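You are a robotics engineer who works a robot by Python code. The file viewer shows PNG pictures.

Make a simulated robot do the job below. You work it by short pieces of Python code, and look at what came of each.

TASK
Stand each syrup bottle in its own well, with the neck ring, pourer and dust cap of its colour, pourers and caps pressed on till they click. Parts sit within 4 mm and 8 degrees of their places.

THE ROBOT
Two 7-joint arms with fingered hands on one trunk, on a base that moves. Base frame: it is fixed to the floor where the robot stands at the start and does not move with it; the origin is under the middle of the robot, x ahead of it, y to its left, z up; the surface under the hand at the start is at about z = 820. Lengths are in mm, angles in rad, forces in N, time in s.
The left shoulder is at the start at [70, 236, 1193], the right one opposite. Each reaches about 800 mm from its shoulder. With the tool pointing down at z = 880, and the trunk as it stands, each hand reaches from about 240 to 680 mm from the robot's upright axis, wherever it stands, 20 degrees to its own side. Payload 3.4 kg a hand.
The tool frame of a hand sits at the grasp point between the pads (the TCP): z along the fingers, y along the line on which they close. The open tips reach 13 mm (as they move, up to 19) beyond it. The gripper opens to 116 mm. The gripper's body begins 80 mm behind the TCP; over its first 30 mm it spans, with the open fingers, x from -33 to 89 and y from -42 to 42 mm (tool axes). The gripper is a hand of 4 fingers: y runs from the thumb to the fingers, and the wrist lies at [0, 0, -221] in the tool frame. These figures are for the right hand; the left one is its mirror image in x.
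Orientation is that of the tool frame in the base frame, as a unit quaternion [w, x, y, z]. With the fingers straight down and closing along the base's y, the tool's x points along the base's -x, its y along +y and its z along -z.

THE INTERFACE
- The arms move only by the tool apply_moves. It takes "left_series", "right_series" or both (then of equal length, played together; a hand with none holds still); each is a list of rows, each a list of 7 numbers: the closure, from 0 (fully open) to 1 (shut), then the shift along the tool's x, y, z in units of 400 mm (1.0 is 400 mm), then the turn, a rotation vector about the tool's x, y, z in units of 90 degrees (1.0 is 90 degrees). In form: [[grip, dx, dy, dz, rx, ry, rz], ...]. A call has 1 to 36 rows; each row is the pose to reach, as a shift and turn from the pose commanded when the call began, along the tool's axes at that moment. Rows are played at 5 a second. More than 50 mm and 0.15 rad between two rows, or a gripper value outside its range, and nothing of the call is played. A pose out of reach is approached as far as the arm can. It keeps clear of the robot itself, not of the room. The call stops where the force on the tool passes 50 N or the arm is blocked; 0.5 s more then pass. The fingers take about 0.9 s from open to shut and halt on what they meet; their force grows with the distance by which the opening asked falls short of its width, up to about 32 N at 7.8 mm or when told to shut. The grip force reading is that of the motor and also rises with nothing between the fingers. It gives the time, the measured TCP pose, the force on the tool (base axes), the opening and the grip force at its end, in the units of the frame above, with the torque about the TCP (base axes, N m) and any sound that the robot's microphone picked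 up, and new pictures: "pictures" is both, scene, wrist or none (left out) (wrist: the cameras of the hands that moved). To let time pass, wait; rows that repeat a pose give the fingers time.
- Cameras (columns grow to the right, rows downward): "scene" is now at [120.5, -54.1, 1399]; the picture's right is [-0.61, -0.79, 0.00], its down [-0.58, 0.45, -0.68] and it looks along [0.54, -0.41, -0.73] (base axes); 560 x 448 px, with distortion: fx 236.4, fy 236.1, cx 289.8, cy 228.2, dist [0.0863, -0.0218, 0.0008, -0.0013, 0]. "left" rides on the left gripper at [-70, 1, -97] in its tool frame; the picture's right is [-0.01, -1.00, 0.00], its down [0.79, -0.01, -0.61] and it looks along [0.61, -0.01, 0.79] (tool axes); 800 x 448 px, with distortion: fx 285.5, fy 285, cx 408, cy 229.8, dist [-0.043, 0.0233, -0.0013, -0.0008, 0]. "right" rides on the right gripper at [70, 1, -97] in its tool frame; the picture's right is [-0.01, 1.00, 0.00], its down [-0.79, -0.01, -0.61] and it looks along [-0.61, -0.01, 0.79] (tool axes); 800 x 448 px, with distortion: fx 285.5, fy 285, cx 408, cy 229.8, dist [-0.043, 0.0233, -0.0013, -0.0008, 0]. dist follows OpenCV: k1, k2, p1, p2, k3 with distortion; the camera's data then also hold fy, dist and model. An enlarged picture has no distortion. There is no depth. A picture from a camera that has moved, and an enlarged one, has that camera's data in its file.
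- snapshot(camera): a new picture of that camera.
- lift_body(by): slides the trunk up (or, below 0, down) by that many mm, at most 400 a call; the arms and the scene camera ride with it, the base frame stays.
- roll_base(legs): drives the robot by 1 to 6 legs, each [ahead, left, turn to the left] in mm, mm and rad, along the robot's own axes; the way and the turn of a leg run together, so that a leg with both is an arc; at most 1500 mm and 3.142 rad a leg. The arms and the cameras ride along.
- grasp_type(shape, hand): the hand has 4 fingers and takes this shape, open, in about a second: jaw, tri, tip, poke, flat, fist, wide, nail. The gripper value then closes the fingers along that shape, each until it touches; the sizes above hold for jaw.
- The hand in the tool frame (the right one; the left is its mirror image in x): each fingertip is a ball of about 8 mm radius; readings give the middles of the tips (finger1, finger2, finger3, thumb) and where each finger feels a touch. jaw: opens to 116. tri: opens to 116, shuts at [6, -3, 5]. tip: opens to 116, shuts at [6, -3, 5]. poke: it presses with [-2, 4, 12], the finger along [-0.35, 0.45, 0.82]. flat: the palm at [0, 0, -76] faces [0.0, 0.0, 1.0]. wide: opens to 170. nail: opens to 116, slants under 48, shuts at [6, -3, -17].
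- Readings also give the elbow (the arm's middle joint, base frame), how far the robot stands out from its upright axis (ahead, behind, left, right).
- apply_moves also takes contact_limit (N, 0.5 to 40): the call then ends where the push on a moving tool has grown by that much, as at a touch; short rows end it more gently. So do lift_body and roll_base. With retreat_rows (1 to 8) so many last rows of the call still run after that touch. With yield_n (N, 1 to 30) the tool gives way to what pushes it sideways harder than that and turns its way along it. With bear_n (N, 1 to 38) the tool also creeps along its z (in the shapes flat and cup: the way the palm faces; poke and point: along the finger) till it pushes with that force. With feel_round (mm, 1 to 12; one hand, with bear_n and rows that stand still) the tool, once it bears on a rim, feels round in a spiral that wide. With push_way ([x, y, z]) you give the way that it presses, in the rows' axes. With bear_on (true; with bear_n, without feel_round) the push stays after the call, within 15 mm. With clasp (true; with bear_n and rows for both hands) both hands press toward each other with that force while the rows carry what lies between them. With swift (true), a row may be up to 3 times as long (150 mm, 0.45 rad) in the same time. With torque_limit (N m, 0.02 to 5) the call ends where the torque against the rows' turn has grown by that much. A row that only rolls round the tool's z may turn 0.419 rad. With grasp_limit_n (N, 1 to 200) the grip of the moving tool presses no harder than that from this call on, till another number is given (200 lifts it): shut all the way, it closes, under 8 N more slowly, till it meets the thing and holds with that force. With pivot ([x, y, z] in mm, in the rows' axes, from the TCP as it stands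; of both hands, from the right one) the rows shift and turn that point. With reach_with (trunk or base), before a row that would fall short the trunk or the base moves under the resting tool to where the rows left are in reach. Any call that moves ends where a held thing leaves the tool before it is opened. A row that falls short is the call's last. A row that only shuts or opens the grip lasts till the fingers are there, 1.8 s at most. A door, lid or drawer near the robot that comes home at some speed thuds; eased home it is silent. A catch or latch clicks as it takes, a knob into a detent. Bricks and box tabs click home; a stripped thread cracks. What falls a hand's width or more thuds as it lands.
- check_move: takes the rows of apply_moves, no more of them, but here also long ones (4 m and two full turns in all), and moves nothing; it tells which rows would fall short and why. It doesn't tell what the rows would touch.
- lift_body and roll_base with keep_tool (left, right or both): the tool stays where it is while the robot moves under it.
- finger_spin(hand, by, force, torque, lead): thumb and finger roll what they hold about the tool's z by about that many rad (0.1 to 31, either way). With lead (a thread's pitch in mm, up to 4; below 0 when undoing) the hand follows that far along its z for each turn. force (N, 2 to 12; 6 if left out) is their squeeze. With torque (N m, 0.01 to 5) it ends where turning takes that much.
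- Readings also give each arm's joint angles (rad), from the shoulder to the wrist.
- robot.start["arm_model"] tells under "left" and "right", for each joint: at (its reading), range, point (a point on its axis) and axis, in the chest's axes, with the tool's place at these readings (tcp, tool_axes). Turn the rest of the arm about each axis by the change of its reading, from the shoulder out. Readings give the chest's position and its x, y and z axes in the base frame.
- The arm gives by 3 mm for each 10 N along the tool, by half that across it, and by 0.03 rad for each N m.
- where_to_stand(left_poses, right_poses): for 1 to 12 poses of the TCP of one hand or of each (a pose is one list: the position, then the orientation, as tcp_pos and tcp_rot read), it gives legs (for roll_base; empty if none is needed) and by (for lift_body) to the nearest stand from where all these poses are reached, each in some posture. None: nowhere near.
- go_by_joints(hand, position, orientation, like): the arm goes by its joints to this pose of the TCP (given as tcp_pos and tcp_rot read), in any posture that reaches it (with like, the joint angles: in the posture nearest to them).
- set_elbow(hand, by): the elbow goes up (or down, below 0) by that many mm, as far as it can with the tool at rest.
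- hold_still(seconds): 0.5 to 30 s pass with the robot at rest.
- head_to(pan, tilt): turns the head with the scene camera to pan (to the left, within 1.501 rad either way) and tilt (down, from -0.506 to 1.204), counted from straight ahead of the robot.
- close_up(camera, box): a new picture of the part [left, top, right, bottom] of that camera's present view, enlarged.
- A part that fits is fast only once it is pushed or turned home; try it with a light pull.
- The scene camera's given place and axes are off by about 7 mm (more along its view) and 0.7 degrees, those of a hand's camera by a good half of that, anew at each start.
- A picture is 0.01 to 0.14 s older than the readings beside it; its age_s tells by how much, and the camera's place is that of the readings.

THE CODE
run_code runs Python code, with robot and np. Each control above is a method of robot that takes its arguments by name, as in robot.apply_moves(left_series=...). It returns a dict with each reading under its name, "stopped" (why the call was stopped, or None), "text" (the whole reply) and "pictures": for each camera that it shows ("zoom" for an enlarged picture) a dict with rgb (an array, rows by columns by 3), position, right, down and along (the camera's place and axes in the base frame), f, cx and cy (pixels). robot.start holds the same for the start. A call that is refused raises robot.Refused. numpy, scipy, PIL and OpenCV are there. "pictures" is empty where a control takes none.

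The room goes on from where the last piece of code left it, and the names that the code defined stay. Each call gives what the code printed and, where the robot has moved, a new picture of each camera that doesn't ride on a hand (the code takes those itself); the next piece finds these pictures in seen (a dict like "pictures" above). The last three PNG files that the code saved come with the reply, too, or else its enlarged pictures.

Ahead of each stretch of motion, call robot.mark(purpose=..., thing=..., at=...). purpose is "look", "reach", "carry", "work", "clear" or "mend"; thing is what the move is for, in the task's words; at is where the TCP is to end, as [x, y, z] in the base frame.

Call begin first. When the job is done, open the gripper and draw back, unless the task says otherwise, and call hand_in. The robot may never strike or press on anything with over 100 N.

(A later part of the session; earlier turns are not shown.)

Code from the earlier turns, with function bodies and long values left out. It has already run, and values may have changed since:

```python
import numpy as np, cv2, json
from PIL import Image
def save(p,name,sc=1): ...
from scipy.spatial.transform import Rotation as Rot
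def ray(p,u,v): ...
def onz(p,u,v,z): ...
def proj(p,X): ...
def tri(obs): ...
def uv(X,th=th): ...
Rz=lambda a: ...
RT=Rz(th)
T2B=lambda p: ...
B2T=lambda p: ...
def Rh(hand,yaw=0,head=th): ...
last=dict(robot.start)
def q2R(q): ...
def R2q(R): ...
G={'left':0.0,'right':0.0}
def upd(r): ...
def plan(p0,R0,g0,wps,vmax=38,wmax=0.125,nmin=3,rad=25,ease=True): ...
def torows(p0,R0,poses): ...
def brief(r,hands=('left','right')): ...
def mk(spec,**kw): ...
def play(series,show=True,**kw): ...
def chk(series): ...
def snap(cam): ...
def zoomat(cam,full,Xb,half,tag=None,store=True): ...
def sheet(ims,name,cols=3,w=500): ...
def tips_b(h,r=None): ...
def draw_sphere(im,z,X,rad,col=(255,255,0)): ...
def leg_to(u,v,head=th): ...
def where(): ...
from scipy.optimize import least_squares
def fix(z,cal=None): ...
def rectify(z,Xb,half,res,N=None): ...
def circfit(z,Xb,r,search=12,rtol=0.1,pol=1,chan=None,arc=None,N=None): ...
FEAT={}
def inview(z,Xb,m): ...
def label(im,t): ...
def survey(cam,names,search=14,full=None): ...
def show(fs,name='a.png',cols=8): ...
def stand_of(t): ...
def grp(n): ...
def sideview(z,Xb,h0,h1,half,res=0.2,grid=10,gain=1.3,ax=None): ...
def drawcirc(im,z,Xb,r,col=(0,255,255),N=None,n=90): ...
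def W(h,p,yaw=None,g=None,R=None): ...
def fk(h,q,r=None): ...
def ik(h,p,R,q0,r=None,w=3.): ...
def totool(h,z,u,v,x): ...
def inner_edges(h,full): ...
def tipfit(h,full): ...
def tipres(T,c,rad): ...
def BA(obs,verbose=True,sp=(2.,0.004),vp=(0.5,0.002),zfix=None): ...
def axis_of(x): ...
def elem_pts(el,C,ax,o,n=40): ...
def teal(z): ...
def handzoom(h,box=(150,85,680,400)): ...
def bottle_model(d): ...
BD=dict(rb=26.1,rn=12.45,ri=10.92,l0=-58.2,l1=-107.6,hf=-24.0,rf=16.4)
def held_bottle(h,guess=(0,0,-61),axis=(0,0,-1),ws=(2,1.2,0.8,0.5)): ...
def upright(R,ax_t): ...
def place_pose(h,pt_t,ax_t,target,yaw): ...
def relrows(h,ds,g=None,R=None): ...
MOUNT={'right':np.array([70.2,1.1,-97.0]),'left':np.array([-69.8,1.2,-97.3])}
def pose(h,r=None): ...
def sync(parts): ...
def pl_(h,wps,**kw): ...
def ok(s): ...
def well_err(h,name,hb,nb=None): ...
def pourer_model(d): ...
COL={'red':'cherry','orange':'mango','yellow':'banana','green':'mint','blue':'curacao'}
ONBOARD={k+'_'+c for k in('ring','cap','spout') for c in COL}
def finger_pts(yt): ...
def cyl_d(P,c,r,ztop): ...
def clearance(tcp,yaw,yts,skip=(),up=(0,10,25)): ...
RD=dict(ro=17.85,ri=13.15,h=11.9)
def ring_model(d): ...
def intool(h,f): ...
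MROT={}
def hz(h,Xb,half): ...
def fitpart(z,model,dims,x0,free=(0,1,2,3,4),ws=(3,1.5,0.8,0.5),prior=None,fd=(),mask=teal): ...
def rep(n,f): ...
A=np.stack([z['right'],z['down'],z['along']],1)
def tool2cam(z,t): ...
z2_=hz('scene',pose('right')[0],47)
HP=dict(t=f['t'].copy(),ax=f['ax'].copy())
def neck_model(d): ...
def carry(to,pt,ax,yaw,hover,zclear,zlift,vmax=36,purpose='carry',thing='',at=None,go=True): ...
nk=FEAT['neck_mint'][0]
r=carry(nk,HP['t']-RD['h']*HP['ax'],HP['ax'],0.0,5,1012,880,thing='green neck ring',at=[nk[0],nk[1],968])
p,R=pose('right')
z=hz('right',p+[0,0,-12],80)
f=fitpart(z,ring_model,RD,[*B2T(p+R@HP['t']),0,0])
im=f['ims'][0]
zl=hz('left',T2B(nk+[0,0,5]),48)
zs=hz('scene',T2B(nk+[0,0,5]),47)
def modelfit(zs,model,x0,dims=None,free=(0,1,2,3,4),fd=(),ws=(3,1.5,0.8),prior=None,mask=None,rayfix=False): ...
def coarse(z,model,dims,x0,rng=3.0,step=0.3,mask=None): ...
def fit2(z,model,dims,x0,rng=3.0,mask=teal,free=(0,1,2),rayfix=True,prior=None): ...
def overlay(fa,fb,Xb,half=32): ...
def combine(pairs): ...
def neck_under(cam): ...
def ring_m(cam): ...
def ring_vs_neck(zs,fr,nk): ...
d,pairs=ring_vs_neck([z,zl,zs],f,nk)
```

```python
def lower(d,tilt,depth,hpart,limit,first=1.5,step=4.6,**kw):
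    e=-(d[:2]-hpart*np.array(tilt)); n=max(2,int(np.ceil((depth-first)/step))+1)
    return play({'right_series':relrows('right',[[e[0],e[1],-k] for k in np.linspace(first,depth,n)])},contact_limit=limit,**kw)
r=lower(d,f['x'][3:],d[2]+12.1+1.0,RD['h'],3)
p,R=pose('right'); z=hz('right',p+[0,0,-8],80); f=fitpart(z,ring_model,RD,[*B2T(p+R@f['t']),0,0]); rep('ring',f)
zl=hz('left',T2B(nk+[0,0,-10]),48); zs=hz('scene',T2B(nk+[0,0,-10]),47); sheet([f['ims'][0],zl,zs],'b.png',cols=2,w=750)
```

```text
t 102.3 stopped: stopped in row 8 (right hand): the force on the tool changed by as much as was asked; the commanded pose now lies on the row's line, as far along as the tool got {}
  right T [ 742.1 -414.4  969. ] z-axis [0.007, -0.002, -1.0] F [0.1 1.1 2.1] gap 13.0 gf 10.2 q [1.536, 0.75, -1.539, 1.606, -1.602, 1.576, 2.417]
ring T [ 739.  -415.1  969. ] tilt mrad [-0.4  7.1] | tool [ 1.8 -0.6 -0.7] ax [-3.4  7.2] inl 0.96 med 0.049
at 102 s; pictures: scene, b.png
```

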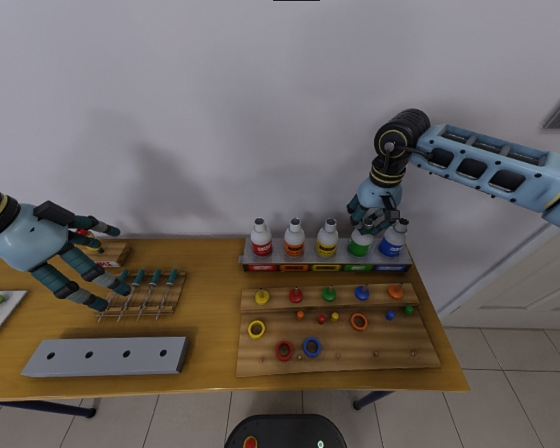

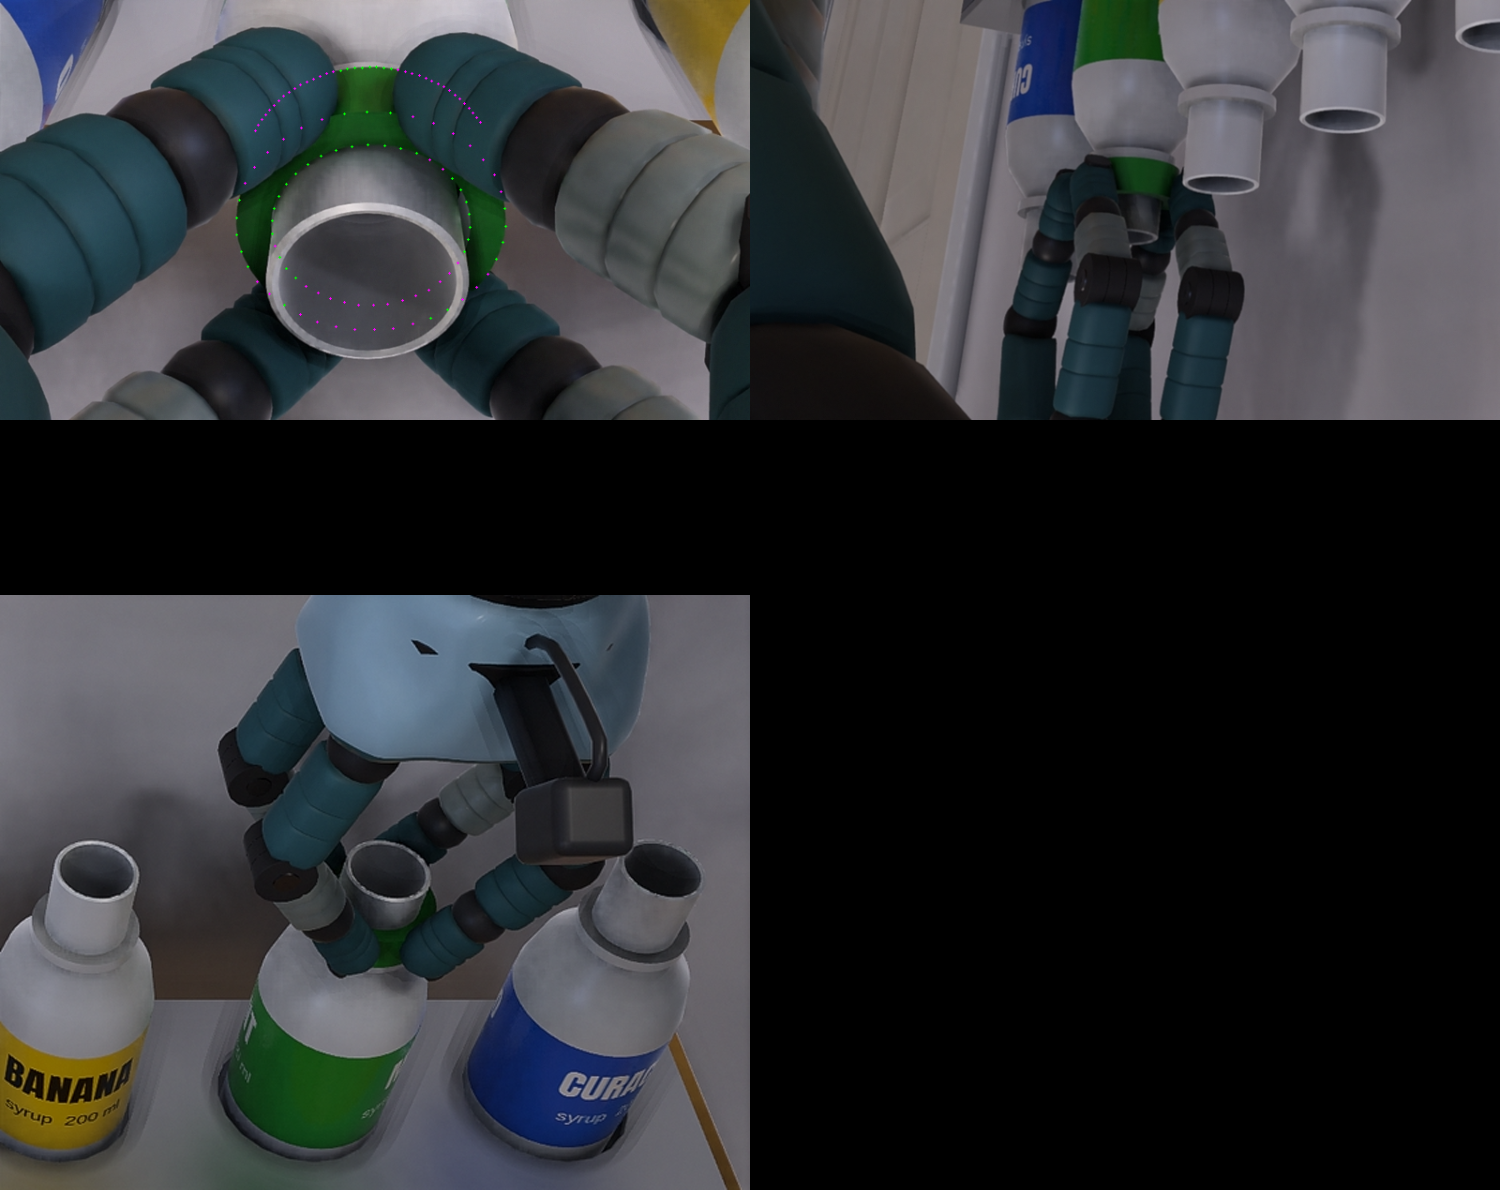

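```python
ONBOARD.discard('ring_green')
def fetch(tcp,yaw,g_open,g_app,zup,thing,vmax=38,zlow=None):
    """let go, rise, and go down at the next part"""
    h='right'; p0=B2T(pose(h)[0]); tcp=np.array(tcp,float); R=Rh(h,yaw)
    d=tcp[:2]-p0[:2]; fr=np.clip((p0[0]-672)/max(-d[0],1),0.25,0.6); mid=p0[:2]+d*fr
    y0=Rot.from_matrix(pose(h)[1]); rv=(Rot.from_matrix(R)*y0.inv()).as_rotvec(); Rm=(Rot.from_rotvec(rv*0.4)*y0).as_matrix()
    zlow=zlow or 925
    a=pl_(h,[W(h,[p0[0],p0[1],zup],g=g_open),W(h,[*mid,zup],R=Rm,g=g_app),W(h,[tcp[0],tcp[1],zlow],R=R,g=g_app),W(h,[tcp[0],tcp[1],tcp[2]+22])],vmax=vmax,rad=14)
    a=a[:-1]+[(T2B(tcp+[0,0,k]),R,g_app) for k in(20,10,3,0)]
    s={h+'_series':torows(*pose(h),a)}
    if not ok(s): return None
    robot.mark(purpose='reach',thing=thing,at=T2B(tcp).tolist())
    return play(s)
def release(g,thing):
    robot.mark(purpose='clear',thing=thing,at=(pose('right')[0]+[0,0,35]).tolist())
    return play({'right_series':[[g,0,0,0,0,0,0]]})
def grip(f,ref,g1,force,tol=1.0):
    e=f['t'][:2]-np.array(ref); e=e*(np.linalg.norm(e)>tol); d=[e[0]/400,e[1]/400,0]
    rows=([[g1,*d,0,0,0]] if e.any() else [])+[[1,*d,0,0,0]]
    r=play({'right_series':rows},grasp_limit_n=force); print('  tips',r['right_fingertips'],'touch',r.get('right_touch')); return r
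def ring_pick(c,yaw,prev):
    release(0.685,prev+' neck ring'); g=FEAT['ring_'+c][0]
    r=fetch([g[0],g[1],840],yaw,0.685,0.70,1008,c+' neck ring')
    if r is None or r['stopped']: return None
    f=fitpart(hz('right',T2B(g),75),ring_model,RD,[*g,0,0],free=(0,1,2)); rep('ring',f); ims=[f['ims'][0]]
    if f['inl']>0.85 and np.linalg.norm(f['t'][:2]-[1.5,-0.6])<4 and abs(f['t'][2])<2.5:
        grip(f,(1.5,-0.6),0.73,10,1.3); p,R=pose('right')
        f=fitpart(hz('right',p,75),ring_model,RD,[*B2T(p+R@[1.8,-0.6,0]),0,0]); rep('held',f); ims.append(f['ims'][0]); ONBOARD.discard('ring_'+c)
    sheet(ims,'a.png',cols=2,w=700); return f
f=ring_pick('orange',-0.03,'green')
```

```text
t 103.7 stopped: None {}
  right T [ 742.2 -413.9  968.5] z-axis [0.007, -0.002, -1.0] F [-0.3  0.1  0. ] gap 36.6 gf 0.0 q [1.534, 0.75, -1.539, 1.606, -1.602, 1.574, 2.419]
t 107.0 stopped: None {}
  right T [ 560.7 -389.4  839.8] z-axis [-0.002, -0.001, -1.0] F [-0.1 -1.1 -0.5] gap 34.3 gf 0.1 q [1.269, 0.979, -1.745, 2.253, -1.976, 1.356, 2.927]
ring T [ 561.2 -390.8  838.6] tilt mrad [0. 0.] | tool [-0.3  0.1  1. ] ax [1.4 0. ] inl 0.98 med 0.018
t 108.6 stopped: None {}
  right T [ 561.4 -389.2  840.8] z-axis [-0.002, 0.001, -1.0] F [-0.2  0.7  0.1] gap 16.4 gf 10.0 q [1.269, 0.976, -1.744, 2.246, -1.974, 1.354, 2.923]
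  tips [[19.2, 9.7, 2.3], [-19.2, 13.6, 2.8], [-19.0, -10.2, 3.1], [19.4, -12.7, 3.1]] touch [[14.7, 9.0, 6.5], [-13.2, 10.7, 2.1], [-14.6, -10.3, 6.2], [13.3, -10.5, 3.5]]
held T [ 560.1 -390.2  839.5] tilt mrad [ 9.5 -0.4] | tool [ 1.7 -0.4 -0.7] ax [-7.5  0.9] inl 0.97 med 0.028
at 109 s; pictures: scene, a.png
```

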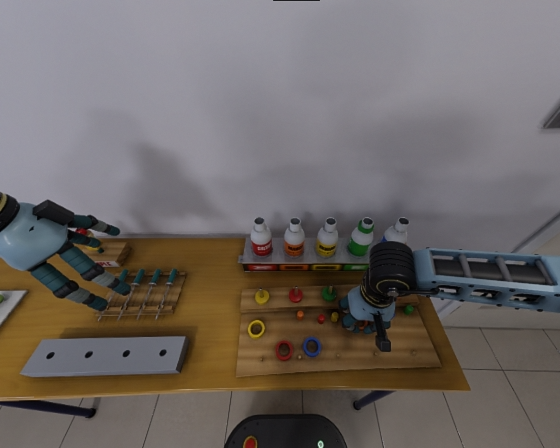

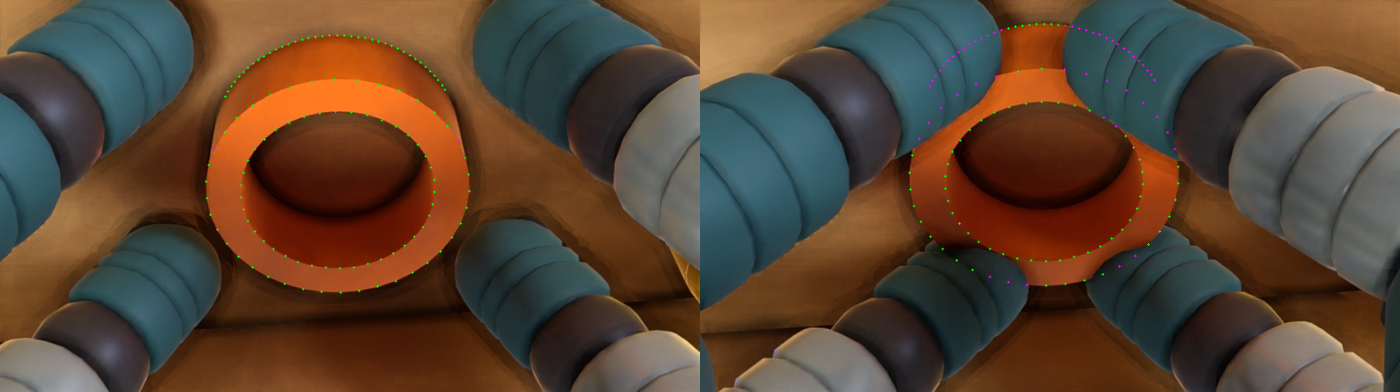

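```python
def ring_hover(c,f,yaw):
    nk=FEAT['neck_'+COL[c]][0]
    r=carry(nk,f['t']-RD['h']*f['ax'],f['ax'],yaw,5,1012,885,thing=c+' neck ring',at=[nk[0],nk[1],968])
    if r is None or r['stopped']: return None
    print('  touch',r.get('right_touch')); p,R=pose('right'); z=hz('right',p+[0,0,-16],85)
    a=RT.T@R@f['ax']; f=fit2(z,ring_model,RD,[*B2T(tool2cam(z,f['t'])),a[0]/a[2],a[1]/a[2]],rng=2,free=(0,1,2,3,4),rayfix=False); rep('ring',f)
    d,pairs=ring_vs_neck([z,hz('left',T2B(nk+[0,0,0]),48),hz('scene',T2B(nk+[0,0,5]),47)],f,nk)
    return f,d
f,d=ring_hover('orange',f,0.6)
```

```text
t 111.6 stopped: None {}
  right T [ 742.  -243.1  997.6] z-axis [0.004, 0.005, -1.0] F [ 0.6 -0.4  0. ] gap 15.2 gf 10.2 q [1.58, 0.244, -1.508, 1.323, -1.581, 1.628, 2.042]
  touch [[15.1, 7.8, 6.2], [-13.7, 10.0, 3.5], [-15.1, -8.5, 7.6], [14.3, -9.8, 3.1]]
ring T [ 741.4 -244.5  998.2] tilt mrad [10.3 -9.7] | tool [ 1.6 -0.6 -0.6] ax [ -8.  -14.7] inl 1.00 med 0.047
    right part-target [ 1.   1.2 18.3] resid [0.05, 0.04, 0.05] n 57 137 inl 1.00 0.94
    left part-target [ 1.7  1.  16.9] resid [-0.21, -0.1, -0.02] n 66 123 inl 0.93 0.79
    scene part-target [ 0.7  1.5 17.8] resid [-0.13, -0.15, -0.11] n 30 79 inl 0.75 0.71
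   combined [1.62, 1.65, 17.08] sd [0.26, 0.2, 0.23]
at 112 s; pictures: scene, a.png
```

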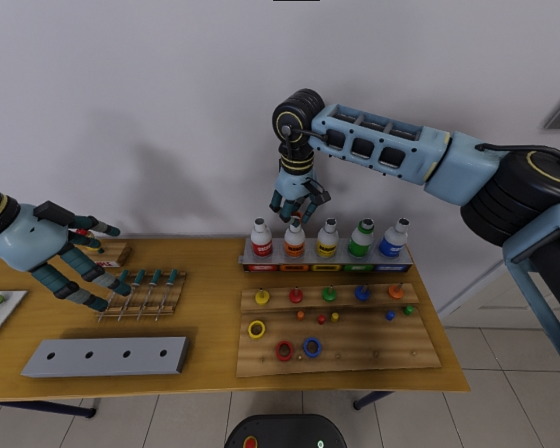

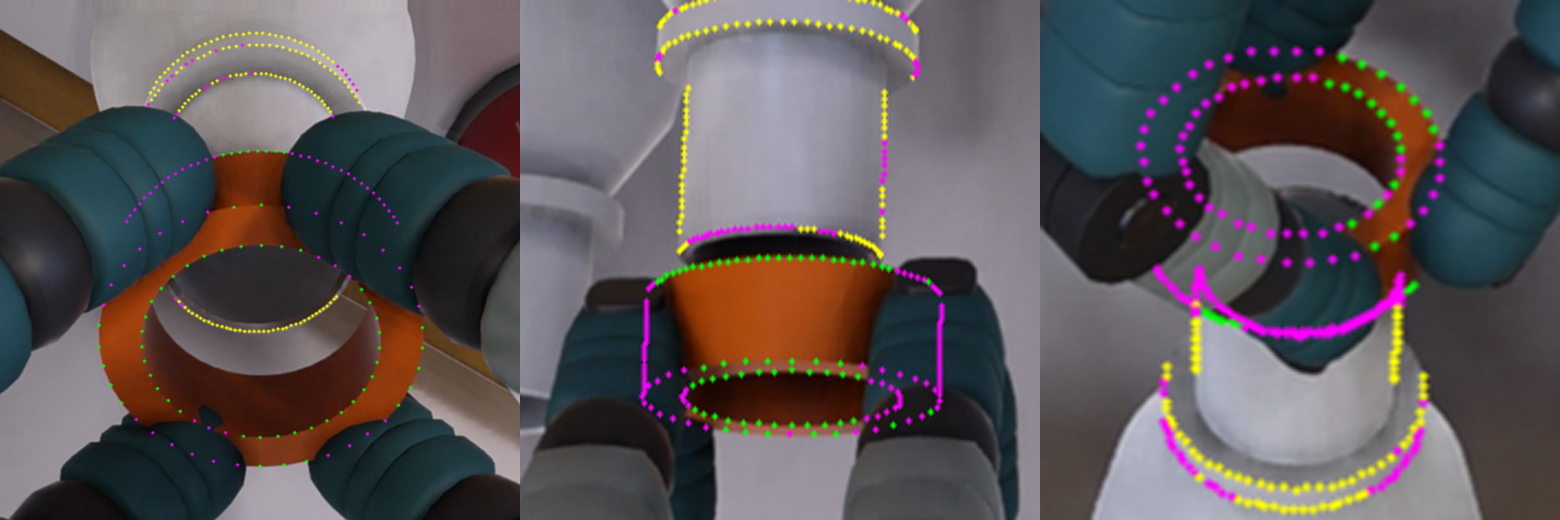

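```python
def ring_down(c,f,d):
    nk=FEAT['neck_'+COL[c]][0]
    r=lower(d,f['x'][3:],d[2]+12.1+0.8,RD['h'],3)
    p,R=pose('right'); z=hz('right',p+[0,0,-8],80); f=fitpart(z,ring_model,RD,[*B2T(tool2cam(z,f['t'])),0,0],ws=(1.5,0.8,0.5)); rep('ring',f); print('ring top under the mouth',round(nk[2]-f['x'][2],1))
    sheet([f['ims'][0],hz('left',T2B(nk+[0,0,-10]),48)],'b.png',cols=2,w=700); return f
f=ring_down('orange',f,d)
q0=np.array(last['right_joint angles'])
for c in('blue','red','yellow'):
    p=FEAT['ring_'+c][0]; out=[]
    for y in np.radians(np.arange(-10,190,10)):
        q,e=ik('right',T2B([p[0],p[1],840]),Rh('right',y),q0+[-0.3,0.3,-0.2,0.8,-0.3,-0.3,0.6-y+0.6])
        out.append((int(round(np.degrees(y))),round(clearance([p[0],p[1],840],y,(23,17,12),skip=('ring_'+c,)+(('ring_blue',) if c=='red' else ()))[0]),float(round(q[6],1))))
    print(c,out,np.round(q,2).tolist())
```

```text
t 114.1 stopped: stopped in row 8 (right hand): the force on the tool changed by as much as was asked; the commanded pose now lies on the row's line, as far along as the tool got {}
  right T [ 740.8 -243.   968.3] z-axis [0.004, 0.005, -1.0] F [-0.3 -0.3  1.7] gap 15.2 gf 9.2 q [1.534, 0.255, -1.536, 1.34, -1.616, 1.58, 2.051]
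ring T [ 739.6 -245.2  969.3] tilt mrad [-7.6 -7.5] | tool [ 1.6 -0.6 -0.8] ax [ 3.8 -2.1] inl 0.88 med 0.054
ring top under the mouth 11.4
blue [(-10, -7, 3.0), (0, -9, 3.0), (10, -5, 3.0), (20, 0, 3.0), (30, 1, 2.8), (40, 1, 2.6), (50, 0, 2.4), (60, -4, 2.3), (70, -9, 2.1), (80, -7, 1.9), (90, -4, 1.7), (100, -1, 1.6), (110, 2, 1.4), (120, 5, 1.2), (130, 5, 1.0), (140, 2, 0.9), (150, 0, 0.7), (160, -3, 0.5), (170, -7, 0.3), (180, -9, 0.2)] [1.29, 0.56, -1.82, 2.23, -2.01, 1.41, 0.16]
red [(-10, 2, 3.0), (0, -3, 3.0), (10, -7, 3.0), (20, -7, 3.0), (30, -3, 2.9), (40, 1, 2.7), (50, 3, 2.5), (60, 5, 2.3), (70, 8, 2.2), (80, 5, 2.0), (90, 2, 1.8), (100, -1, 1.6), (110, -5, 1.5), (120, -8, 1.3), (130, -5, 1.1), (140, -1, 0.9), (150, 5, 0.8), (160, 5, 0.6), (170, 2, 0.4), (180, -3, 0.2)] [1.27, 0.33, -1.79, 2.09, -1.98, 1.45, 0.25]
yellow [(-10, 6, 3.0), (0, 11, 3.0), (10, 8, 3.0), (20, 3, 2.9), (30, -1, 2.7), (40, -4, 2.6), (50, -5, 2.4), (60, -6, 2.2), (70, -6, 2.0), (80, -5, 1.9), (90, -3, 1.7), (100, -4, 1.5), (110, -5, 1.4), (120, -6, 1.2), (130, -6, 1.0), (140, -4, 0.8), (150, -2, 0.7), (160, 1, 0.5), (170, 6, 0.3), (180, 11, 0.1)] [1.27, 0.11, -1.74, 1.77, -1.9, 1.44, 0.13]
at 114 s; pictures: scene, b.png
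```

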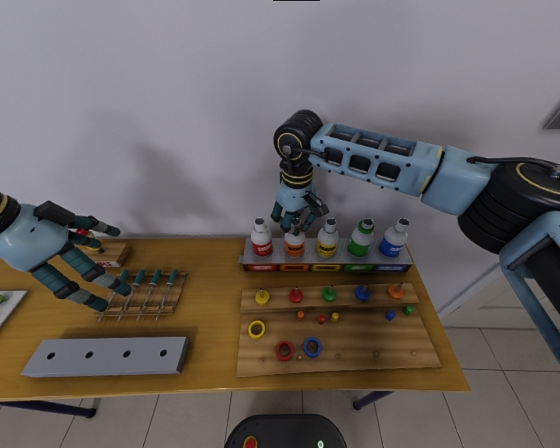

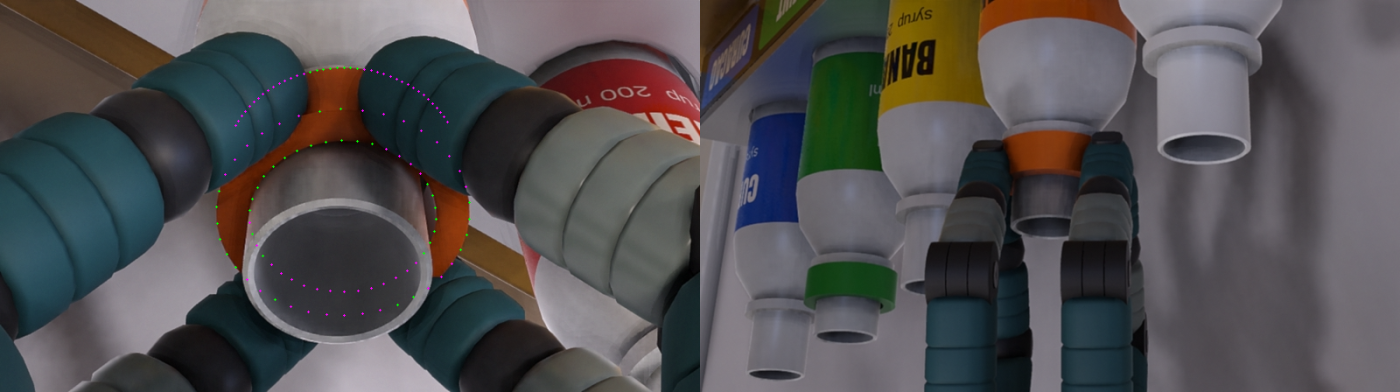

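```python
f=ring_pick('red',np.radians(70),'orange')
```

```text
t 115.3 stopped: None {}
  right T [ 740.1 -242.7  967.9] z-axis [0.005, 0.003, -1.0] F [ 0.9 -1.   0. ] gap 36.9 gf 0.1 q [1.532, 0.255, -1.538, 1.342, -1.616, 1.578, 2.051]
t 118.8 stopped: None {}
  right T [ 506.  -219.8  841. ] z-axis [-0.004, 0.001, -1.0] F [ 0.5 -0.8  0. ] gap 34.9 gf 0.1 q [1.307, 0.312, -1.819, 2.086, -1.955, 1.417, 2.176]
ring T [ 503.9 -219.2  840. ] tilt mrad [0. 0.] | tool [1.  1.  1.4] ax [1.8 2.7] inl 1.00 med 0.019
t 120.5 stopped: None {}
  right T [ 503.6 -219.   841. ] z-axis [-0.003, 0.002, -1.0] F [-0.6 -0.3 -0.5] gap 14.6 gf 10.1 q [1.306, 0.309, -1.819, 2.087, -1.955, 1.419, 2.182]
  tips [[18.4, 14.6, 4.3], [-19.5, 13.4, 5.1], [-19.4, -12.5, 3.5], [19.1, -12.7, 3.9]] touch [[15.5, 10.8, 3.2], [-15.5, 10.6, 4.2], [-14.8, -9.2, 3.9], [14.3, -9.6, 3.8]]
held T [ 503.7 -220.7  839.7] tilt mrad [-22.6  19.3] | tool [2.3 0.4 0.8] ax [-10.9  30.8] inl 1.00 med 0.027
at 120 s; pictures: scene, a.png
```

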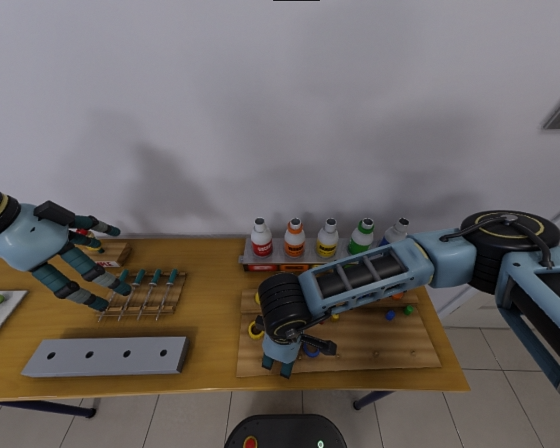

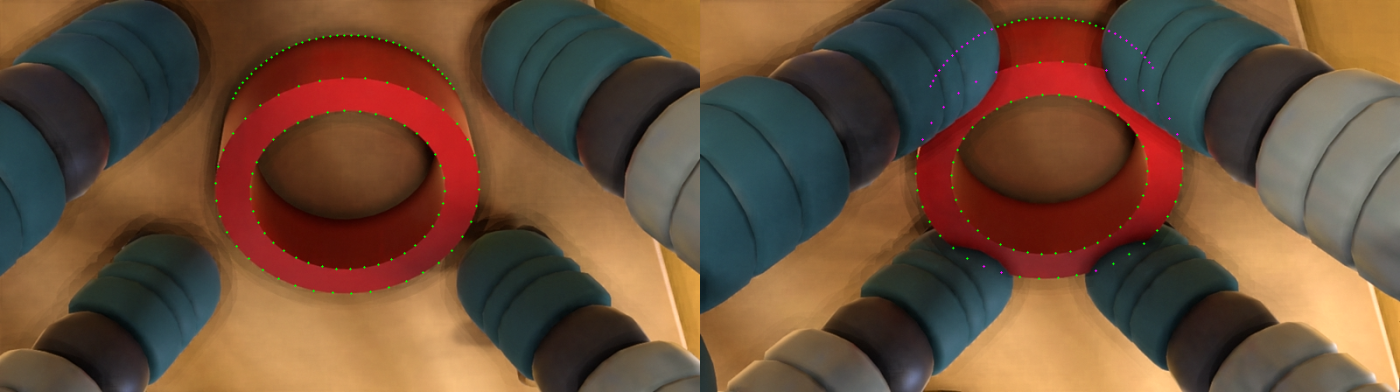

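```python
def lower(d,f,depth,hpart,limit,first=1.5,step=4.6,level=True,**kw):
    """d: reference point of the part minus target; the part's point hpart under it goes over the target"""
    tilt=f['x'][3:]; e=-(d[:2]-hpart*np.array(tilt)); p,R=pose('right'); Rn=None
    if level and np.linalg.norm(tilt)>0.015:
        Rn=upright(R,R.T@axis_of(f['x'])); pt=f['t']-hpart*f['ax']; e=e+B2T((R-Rn)@pt)[:2]
    n=max(2,int(np.ceil((depth-first)/step))+1)
    return play({'right_series':relrows('right',[[e[0],e[1],-k] for k in np.linspace(first,depth,n)],R=Rn)},contact_limit=limit,**kw)
def ring_down(c,f,d):
    nk=FEAT['neck_'+COL[c]][0]
    r=lower(d,f,d[2]+12.1+0.8,RD['h'],3)
    p,R=pose('right'); z=hz('right',p+[0,0,-8],80); f=fitpart(z,ring_model,RD,[*B2T(tool2cam(z,f['t'])),0,0],ws=(1.5,0.8,0.5)); rep('ring',f); print('ring top under the mouth',round(nk[2]-f['x'][2],1))
    sheet([f['ims'][0],hz('left',T2B(nk+[0,0,-10]),48)],'b.png',cols=2,w=700); return f
f,d=ring_hover('red',f,np.radians(55))
for c in('blue',):
    p=FEAT['ring_'+c][0]; print([(int(round(np.degrees(y))),round(clearance([p[0],p[1],840],y,(24,17,12),skip=('ring_'+c,))[0]),clearance([p[0],p[1],840],y,(24,17,12),skip=('ring_'+c,))[1]) for y in np.radians(np.arange(10,150,5))])
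```

```text
t 123.5 stopped: None {}
  right T [ 744.2 -157.5  998.6] z-axis [-0.017, 0.028, -0.999] F [-0.6 -0.   0. ] gap 13.8 gf 10.1 q [1.576, -0.061, -1.494, 0.995, -1.581, 1.62, 1.656]
  touch [[15.0, 10.9, 3.8], [-14.9, 8.5, 3.5], [-14.6, -9.4, 4.4], [15.5, -9.2, 4.1]]
ring T [ 743.2 -159.4  997.2] tilt mrad [  5.3 -16.8] | tool [2.4 0.2 1.1] ax [-3.1 14.3] inl 1.00 med 0.046
    right part-target [-0.3  2.1 17. ] resid [0.38, 0.05, 0.17] n 73 138 inl 1.00 0.94
    left part-target [ 0.8  0.9 16. ] resid [0.26, 0.02, 0.41] n 61 135 inl 0.91 0.92
    scene part-target [-1.8  1.9 14.5] resid [-1.5, -0.55, -1.53] n 40 66 inl 0.75 0.60
   combined [-0.46, 2.41, 16.19] sd [0.21, 0.2, 0.23]
[(10, -6, 'peg1'), (15, -3, 'peg1'), (20, -1, 'peg1'), (25, 2, 'peg1'), (30, 5, 'peg1'), (35, 5, 'cap_red'), (40, 5, 'cap_red'), (45, 3, 'peg1'), (50, 0, 'peg1'), (55, -2, 'peg1'), (60, -5, 'peg1'), (65, -8, 'peg1'), (70, -9, 'peg1'), (75, -9, 'peg1'), (80, -7, 'peg1'), (85, -5, 'peg1'), (90, -4, 'peg1'), (95, -2, 'peg1'), (100, -1, 'peg1'), (105, 1, 'peg1'), (110, 2, 'peg1'), (115, 3, 'peg1'), (120, 5, 'peg1'), (125, 7, 'peg1'), (130, 5, 'peg1'), (135, 4, 'peg1'), (140, 2, 'peg1'), (145, 1, 'peg1')]
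at 123 s; pictures: scene, a.png
```

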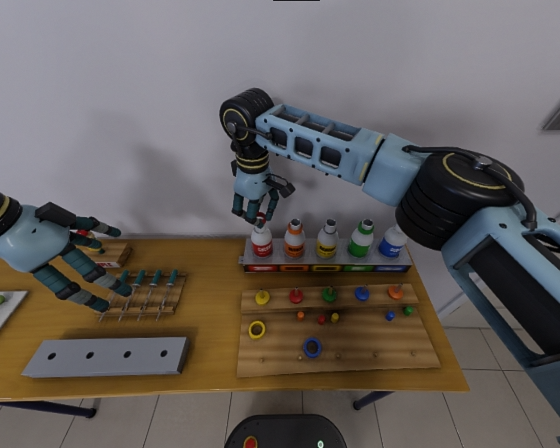

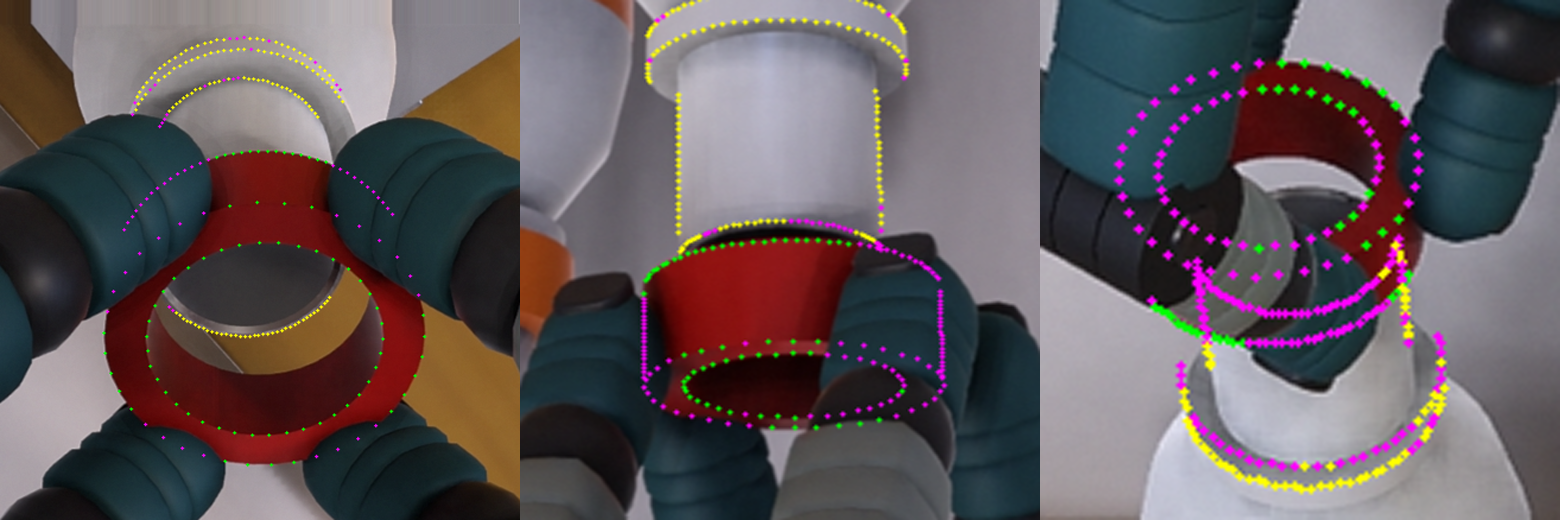

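```python
def ring_vs_neck(zs,fr,nk):
    pairs=[];ims=[]
    for z in zs:
        fb=fit2(z,neck_under(z['cam']),{},[*nk,0,0],rng=2.4); fa=fit2(z,ring_m(z['cam']),RD,fr['x']); pairs.append((fa,fb)); ims.append(overlay(fa,fb,T2B(nk)))
    Image.fromarray(np.hstack(ims)).save('a.png'); return combine(pairs),pairs
def ring_hover(c,f,yaw):
    nk=FEAT['neck_'+COL[c]][0]
    r=carry(nk,f['t']-RD['h']*f['ax'],f['ax'],yaw,5,1012,885,thing=c+' neck ring',at=[nk[0],nk[1],968])
    if r is None or r['stopped']: return None
    print('  touch',r.get('right_touch')); p,R=pose('right'); z=hz('right',p+[0,0,-16],85)
    a=RT.T@R@f['ax']; f=fit2(z,ring_model,RD,[*B2T(tool2cam(z,f['t'])),a[0]/a[2],a[1]/a[2]],rng=2,free=(0,1,2,3,4),rayfix=False); rep('ring',f)
    d,pairs=ring_vs_neck([z,hz('left',T2B(nk+[0,0,0]),48)],f,nk)
    return f,d
nk=FEAT['neck_cherry'][0]
d,pairs=ring_vs_neck([f['z'],hz('left',T2B(nk),48)],f,nk)
f=ring_down('red',f,d)
```

```text
right part-target [-0.3  2.1 17. ] resid [-0.01, -0.0, -0.0] n 73 138 inl 1.00 0.94
    left part-target [ 0.8  0.9 16. ] resid [0.02, 0.01, 0.0] n 61 135 inl 0.92 0.92
   combined [-0.15, 2.34, 16.57] sd [0.22, 0.25, 0.25]
t 125.8 stopped: None {}
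  right T [ 742.2 -159.3  969.6] z-axis [-0.015, 0.01, -1.0] F [ 0.4 -0.   3. ] gap 13.9 gf 10.5 q [1.534, -0.061, -1.531, 0.997, -1.607, 1.583, 1.656]
ring T [ 742.5 -161.7  968.6] tilt mrad [44.9 -3.9] | tool [ 2.5 -0.1  0.6] ax [-23.3 -21.2] inl 0.90 med 0.056
ring top under the mouth 12.1
at 126 s; pictures: scene, a.png, b.png
```

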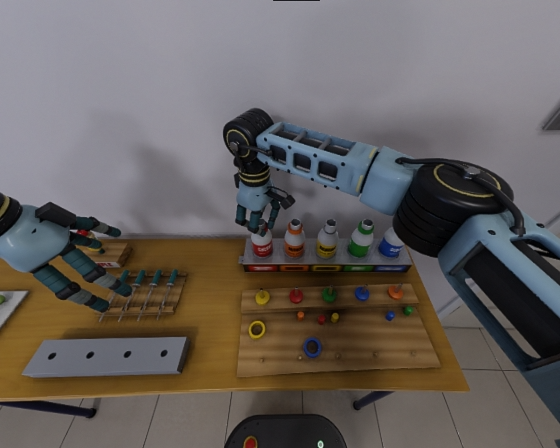

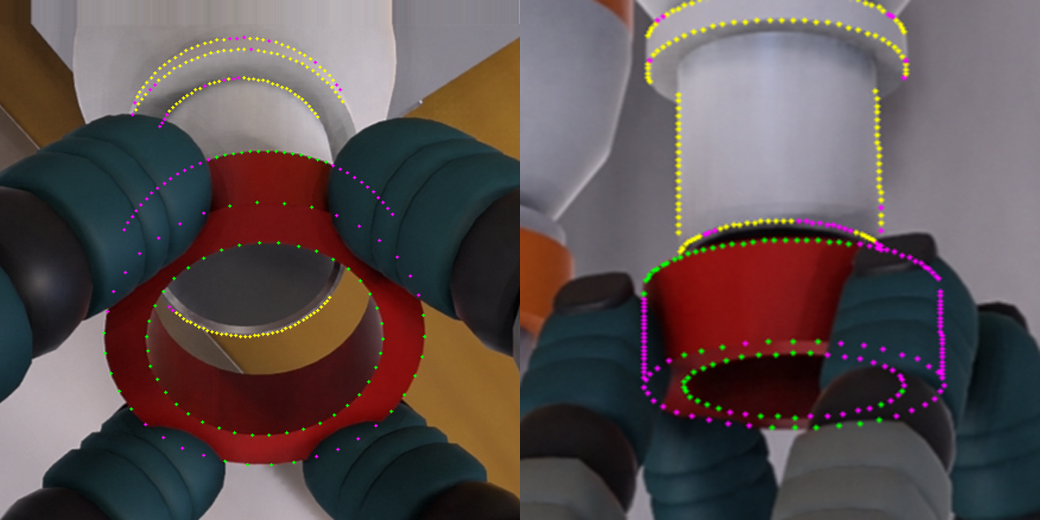

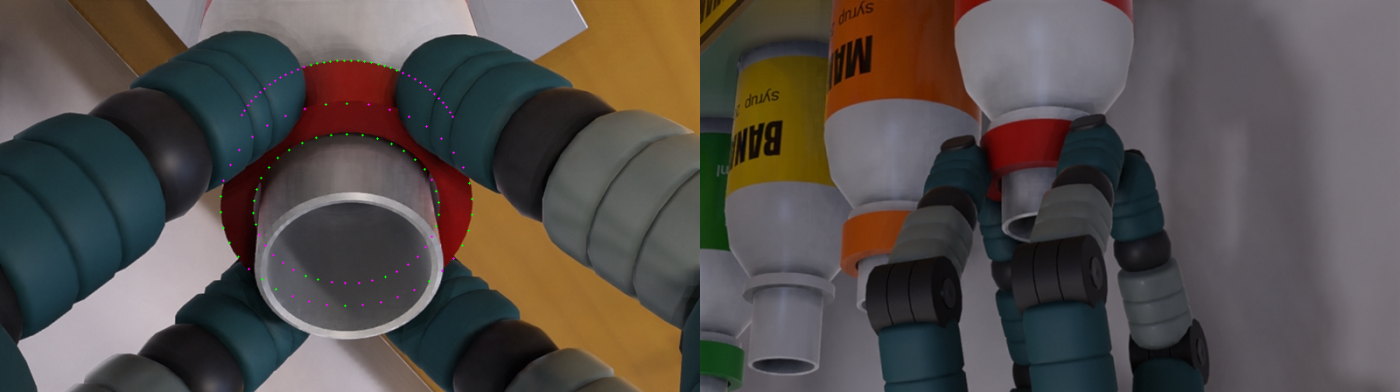

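```python
f=ring_pick('yellow',np.radians(21),'red')
```

```text
t 126.9 stopped: None {}
  right T [ 742.  -160.3  969.1] z-axis [-0.015, 0.01, -1.0] F [ 0.3 -0.1 -0.6] gap 39.2 gf 0.0 q [1.532, -0.061, -1.532, 0.997, -1.607, 1.581, 1.656]
t 130.1 stopped: None {}
  right T [ 548.  -155.6  841.2] z-axis [0.004, 0.0, -1.0] F [ 0.2 -0.7 -0.6] gap 34.3 gf 0.1 q [1.319, 0.087, -1.784, 1.758, -1.873, 1.396, 2.925]
ring T [ 546.4 -156.9  838.1] tilt mrad [0. 0.] | tool [ 3.2 -0.8  1.3] ax [-5.5 -4.9] inl 0.99 med 0.018
t 131.7 stopped: None {}
  right T [ 547.2 -155.5  839.6] z-axis [0.004, 0.0, -1.0] F [-0.1 -0.6  1.2] gap 13.6 gf 10.1 q [1.318, 0.091, -1.785, 1.765, -1.876, 1.395, 2.929]
  tips [[19.4, 14.0, 4.1], [-18.7, 14.2, 4.0], [-19.4, -12.7, 4.1], [19.8, -13.2, 3.8]] touch [[14.9, 9.7, 3.5], [-15.0, 9.8, 3.8], [-15.5, -9.3, 4.0], [14.9, -8.6, 4.1]]
held T [ 545.9 -156.5  838.9] tilt mrad [0.6 7.4] | tool [1.8 0.3 0.2] ax [-8.2  3.4] inl 1.00 med 0.024
at 132 s; pictures: scene, a.png
```

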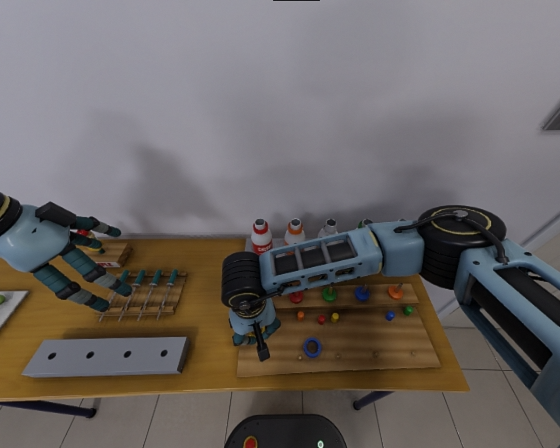

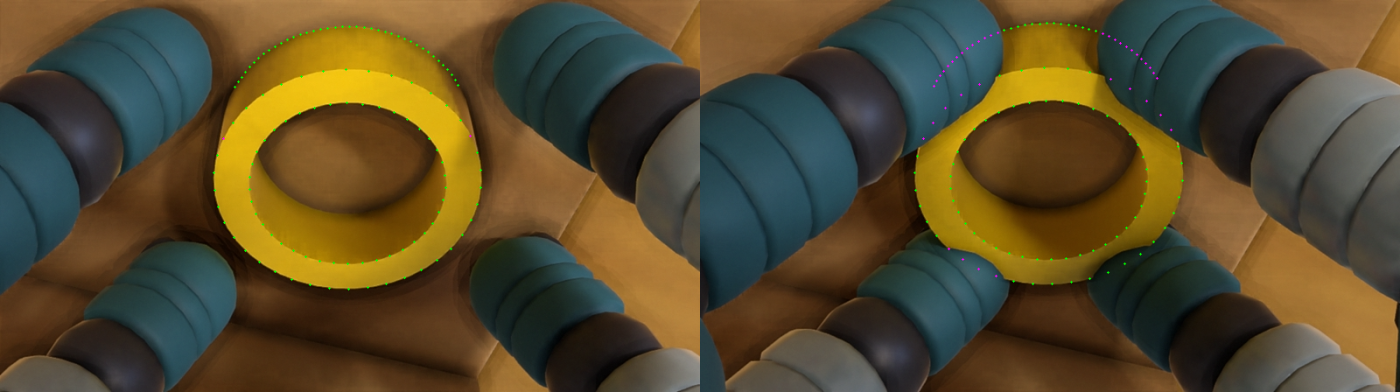

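```python
def ring_place(c,f,yaw):
    out=ring_hover(c,f,yaw)
    if out is None: return None
    f,d=out
    if np.linalg.norm(d[:2])<4 and 14<d[2]<19.5 and f['inl']>0.85 and max(LASTRES)<0.3: return ring_down(c,f,d)
    print('NOT LOWERED'); return f
_combine=combine
LASTRES=[0]
def combine(pairs):
    d=_combine(pairs); LASTRES[:]=[float(np.linalg.norm((np.eye(3)-np.outer(fa['rdir'],fa['rdir']))@(fa['x'][:3]-fb['x'][:3]-d))) for fa,fb in pairs]; LASTD[:]=d; return d
LASTD=np.zeros(3)
f=ring_place('yellow',f,0.5)
```

```text
t 134.8 stopped: None {}
  right T [ 741.3 -328.   997.8] z-axis [0.004, 0.009, -1.0] F [ 0.1 -0.4 -0.4] gap 13.0 gf 10.1 q [1.566, 0.518, -1.497, 1.515, -1.58, 1.63, 2.07]
  touch [[14.1, 9.4, 4.4], [-14.3, 9.7, 4.0], [-15.9, -9.0, 3.4], [15.7, -8.7, 3.7]]
ring T [ 740.3 -329.4  997.9] tilt mrad [ 6.7 -3.4] | tool [1.7 0.1 0.3] ax [-12.6  -0.2] inl 1.00 med 0.040
    right part-target [ 0.1  0.4 17.5] resid [-0.01, -0.0, -0.01] n 71 140 inl 1.00 0.95
    left part-target [ 1.1  0.  16.5] resid [0.09, 0.04, 0.01] n 60 131 inl 0.92 0.83
   combined [0.67, 0.68, 16.65] sd [0.25, 0.25, 0.24]
t 137.1 stopped: None {}
  right T [ 741.3 -329.9  970. ] z-axis [0.004, 0.009, -1.0] F [-0.6 -0.5  0.9] gap 13.1 gf 10.2 q [1.518, 0.529, -1.522, 1.524, -1.616, 1.58, 2.066]
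ring T [ 740.2 -331.6  969.1] tilt mrad [-12.7   2.7] | tool [ 1.7  0.  -0. ] ax [ 0.6 13.4] inl 0.95 med 0.050
ring top under the mouth 11.6
at 137 s; pictures: scene, a.png, b.png
```

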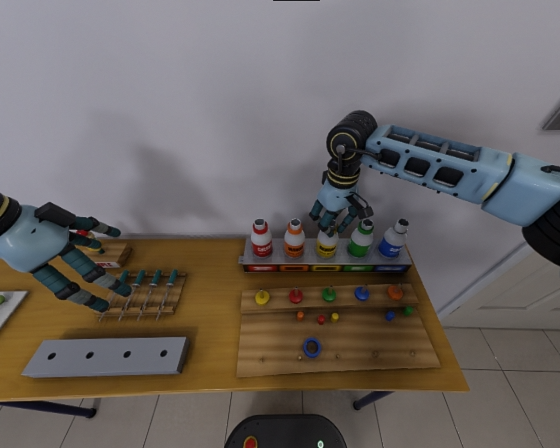

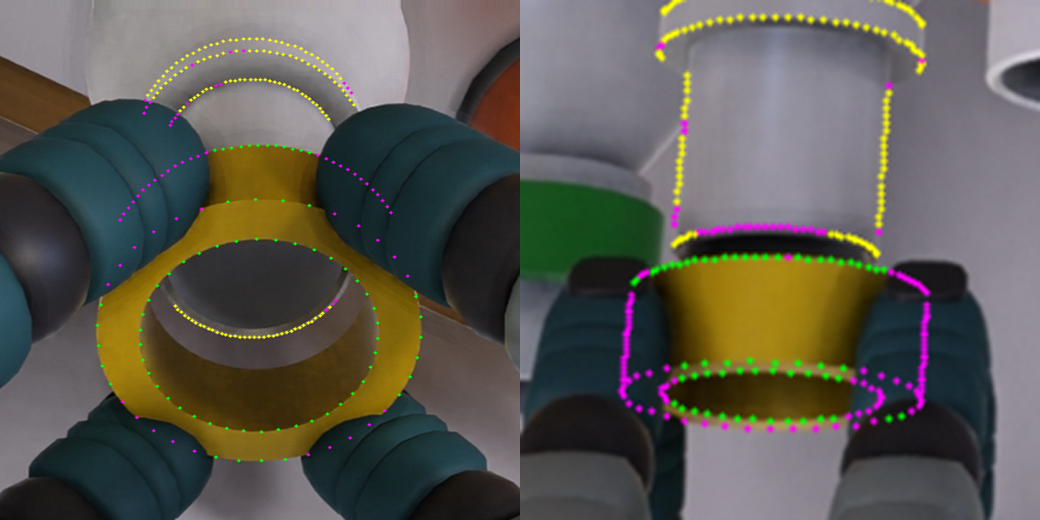

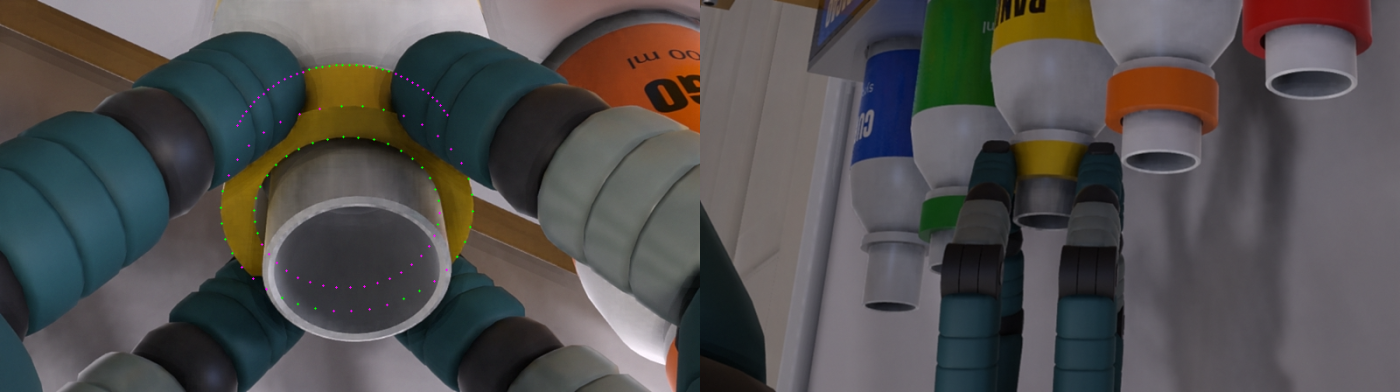

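```python
f=ring_pick('blue',np.radians(35),'yellow')
```

```text
t 138.2 stopped: None {}
  right T [ 741.2 -329.9  969.8] z-axis [0.004, 0.009, -1.0] F [-0.5 -0.8 -0.5] gap 37.6 gf 0.0 q [1.518, 0.529, -1.522, 1.524, -1.616, 1.578, 2.068]
t 141.6 stopped: None {}
  right T [ 509.2 -279.3  841.2] z-axis [0.002, -0.006, -1.0] F [0.5 0.5 0.6] gap 34.9 gf 0.0 q [1.309, 0.545, -1.836, 2.234, -2.002, 1.408, 2.707]
ring T [ 508.8 -278.5  839. ] tilt mrad [0. 0.] | tool [-0.4  0.2  0.4] ax [ 1.2 -4.4] inl 0.99 med 0.025
t 142.6 stopped: stopped in row 2 (right hand): the held thing left the tool; the commanded pose is now the measured one {}
  right T [ 509.8 -279.1  839.4] z-axis [0.002, -0.006, -1.0] F [0.9 0.5 0.6] gap 19.7 gf 9.7 q [1.307, 0.538, -1.836, 2.227, -2.002, 1.408, 2.707]
  tips [[18.7, 10.7, 1.9], [-18.4, 10.2, 1.2], [-18.8, -12.2, 2.4], [19.3, -12.9, 2.0]] touch [[13.7, 8.6, 2.2], [-14.2, 8.1, 2.4], [-14.8, -11.5, 5.0], [14.8, -12.1, 3.8]]
held T [ 509.8 -281.5  840.7] tilt mrad [27.7 -6.2] | tool [ 1.7 -2.2 -1.4] ax [-18.9 -26.5] inl 1.00 med 0.027
at 143 s; pictures: scene, a.png
```

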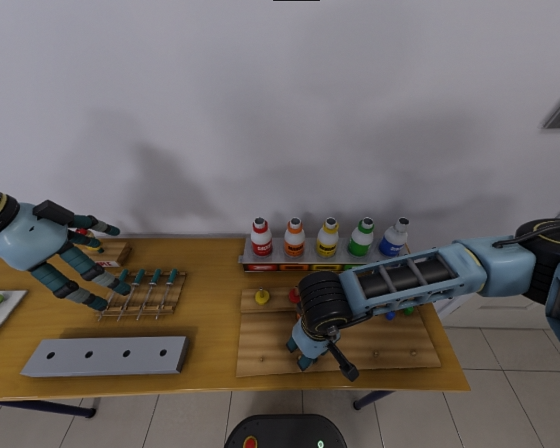

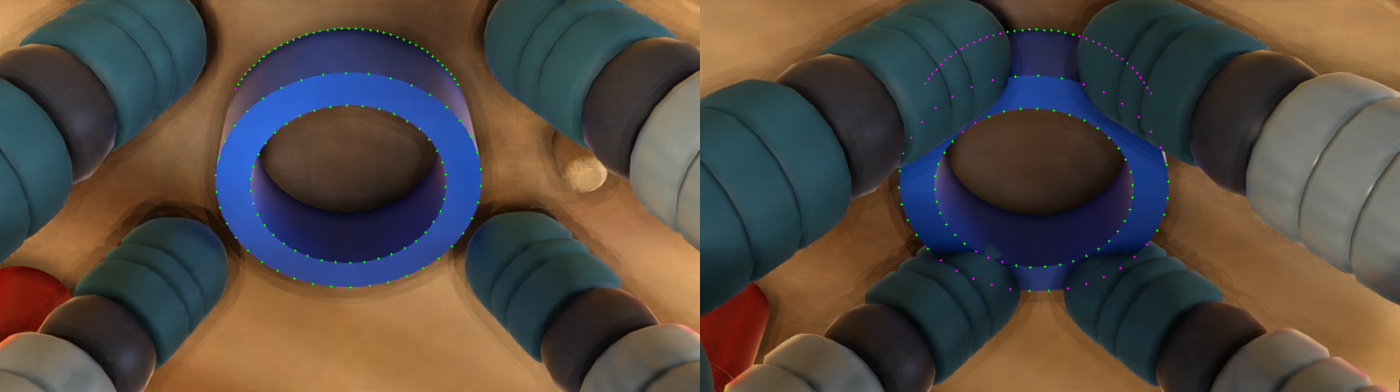

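```python
G['right']=1.0
f=ring_place('blue',f,0.15)
```

```text
t 145.9 stopped: None {}
  right T [ 741.9 -495.1  997. ] z-axis [0.023, -0.021, -1.0] F [-0.5  0.3  0.3] gap 19.2 gf 10.1 q [1.574, 0.934, -1.51, 1.627, -1.597, 1.628, 2.103]
  touch [[13.9, 8.4, 2.1], [-15.4, 7.9, 4.2], [-15.6, -10.9, 4.6], [15.1, -11.7, 2.7]]
ring T [ 740.6 -497.8  998. ] tilt mrad [ 1.9 -0.9] | tool [ 1.4 -2.4 -1.1] ax [-20.6 -25.5] inl 1.00 med 0.040
    right part-target [ 0.5  0.7 17.2] resid [0.4, 0.13, 0.31] n 56 133 inl 1.00 0.88
    left part-target [-2.9 -0.5 16.1] resid [-2.8, -0.68, -1.06] n 38 102 inl 0.49 0.72
   combined [-0.19, 0.55, 17.23] sd [0.28, 0.23, 0.3]
NOT LOWERED
at 146 s; pictures: scene, a.png
```

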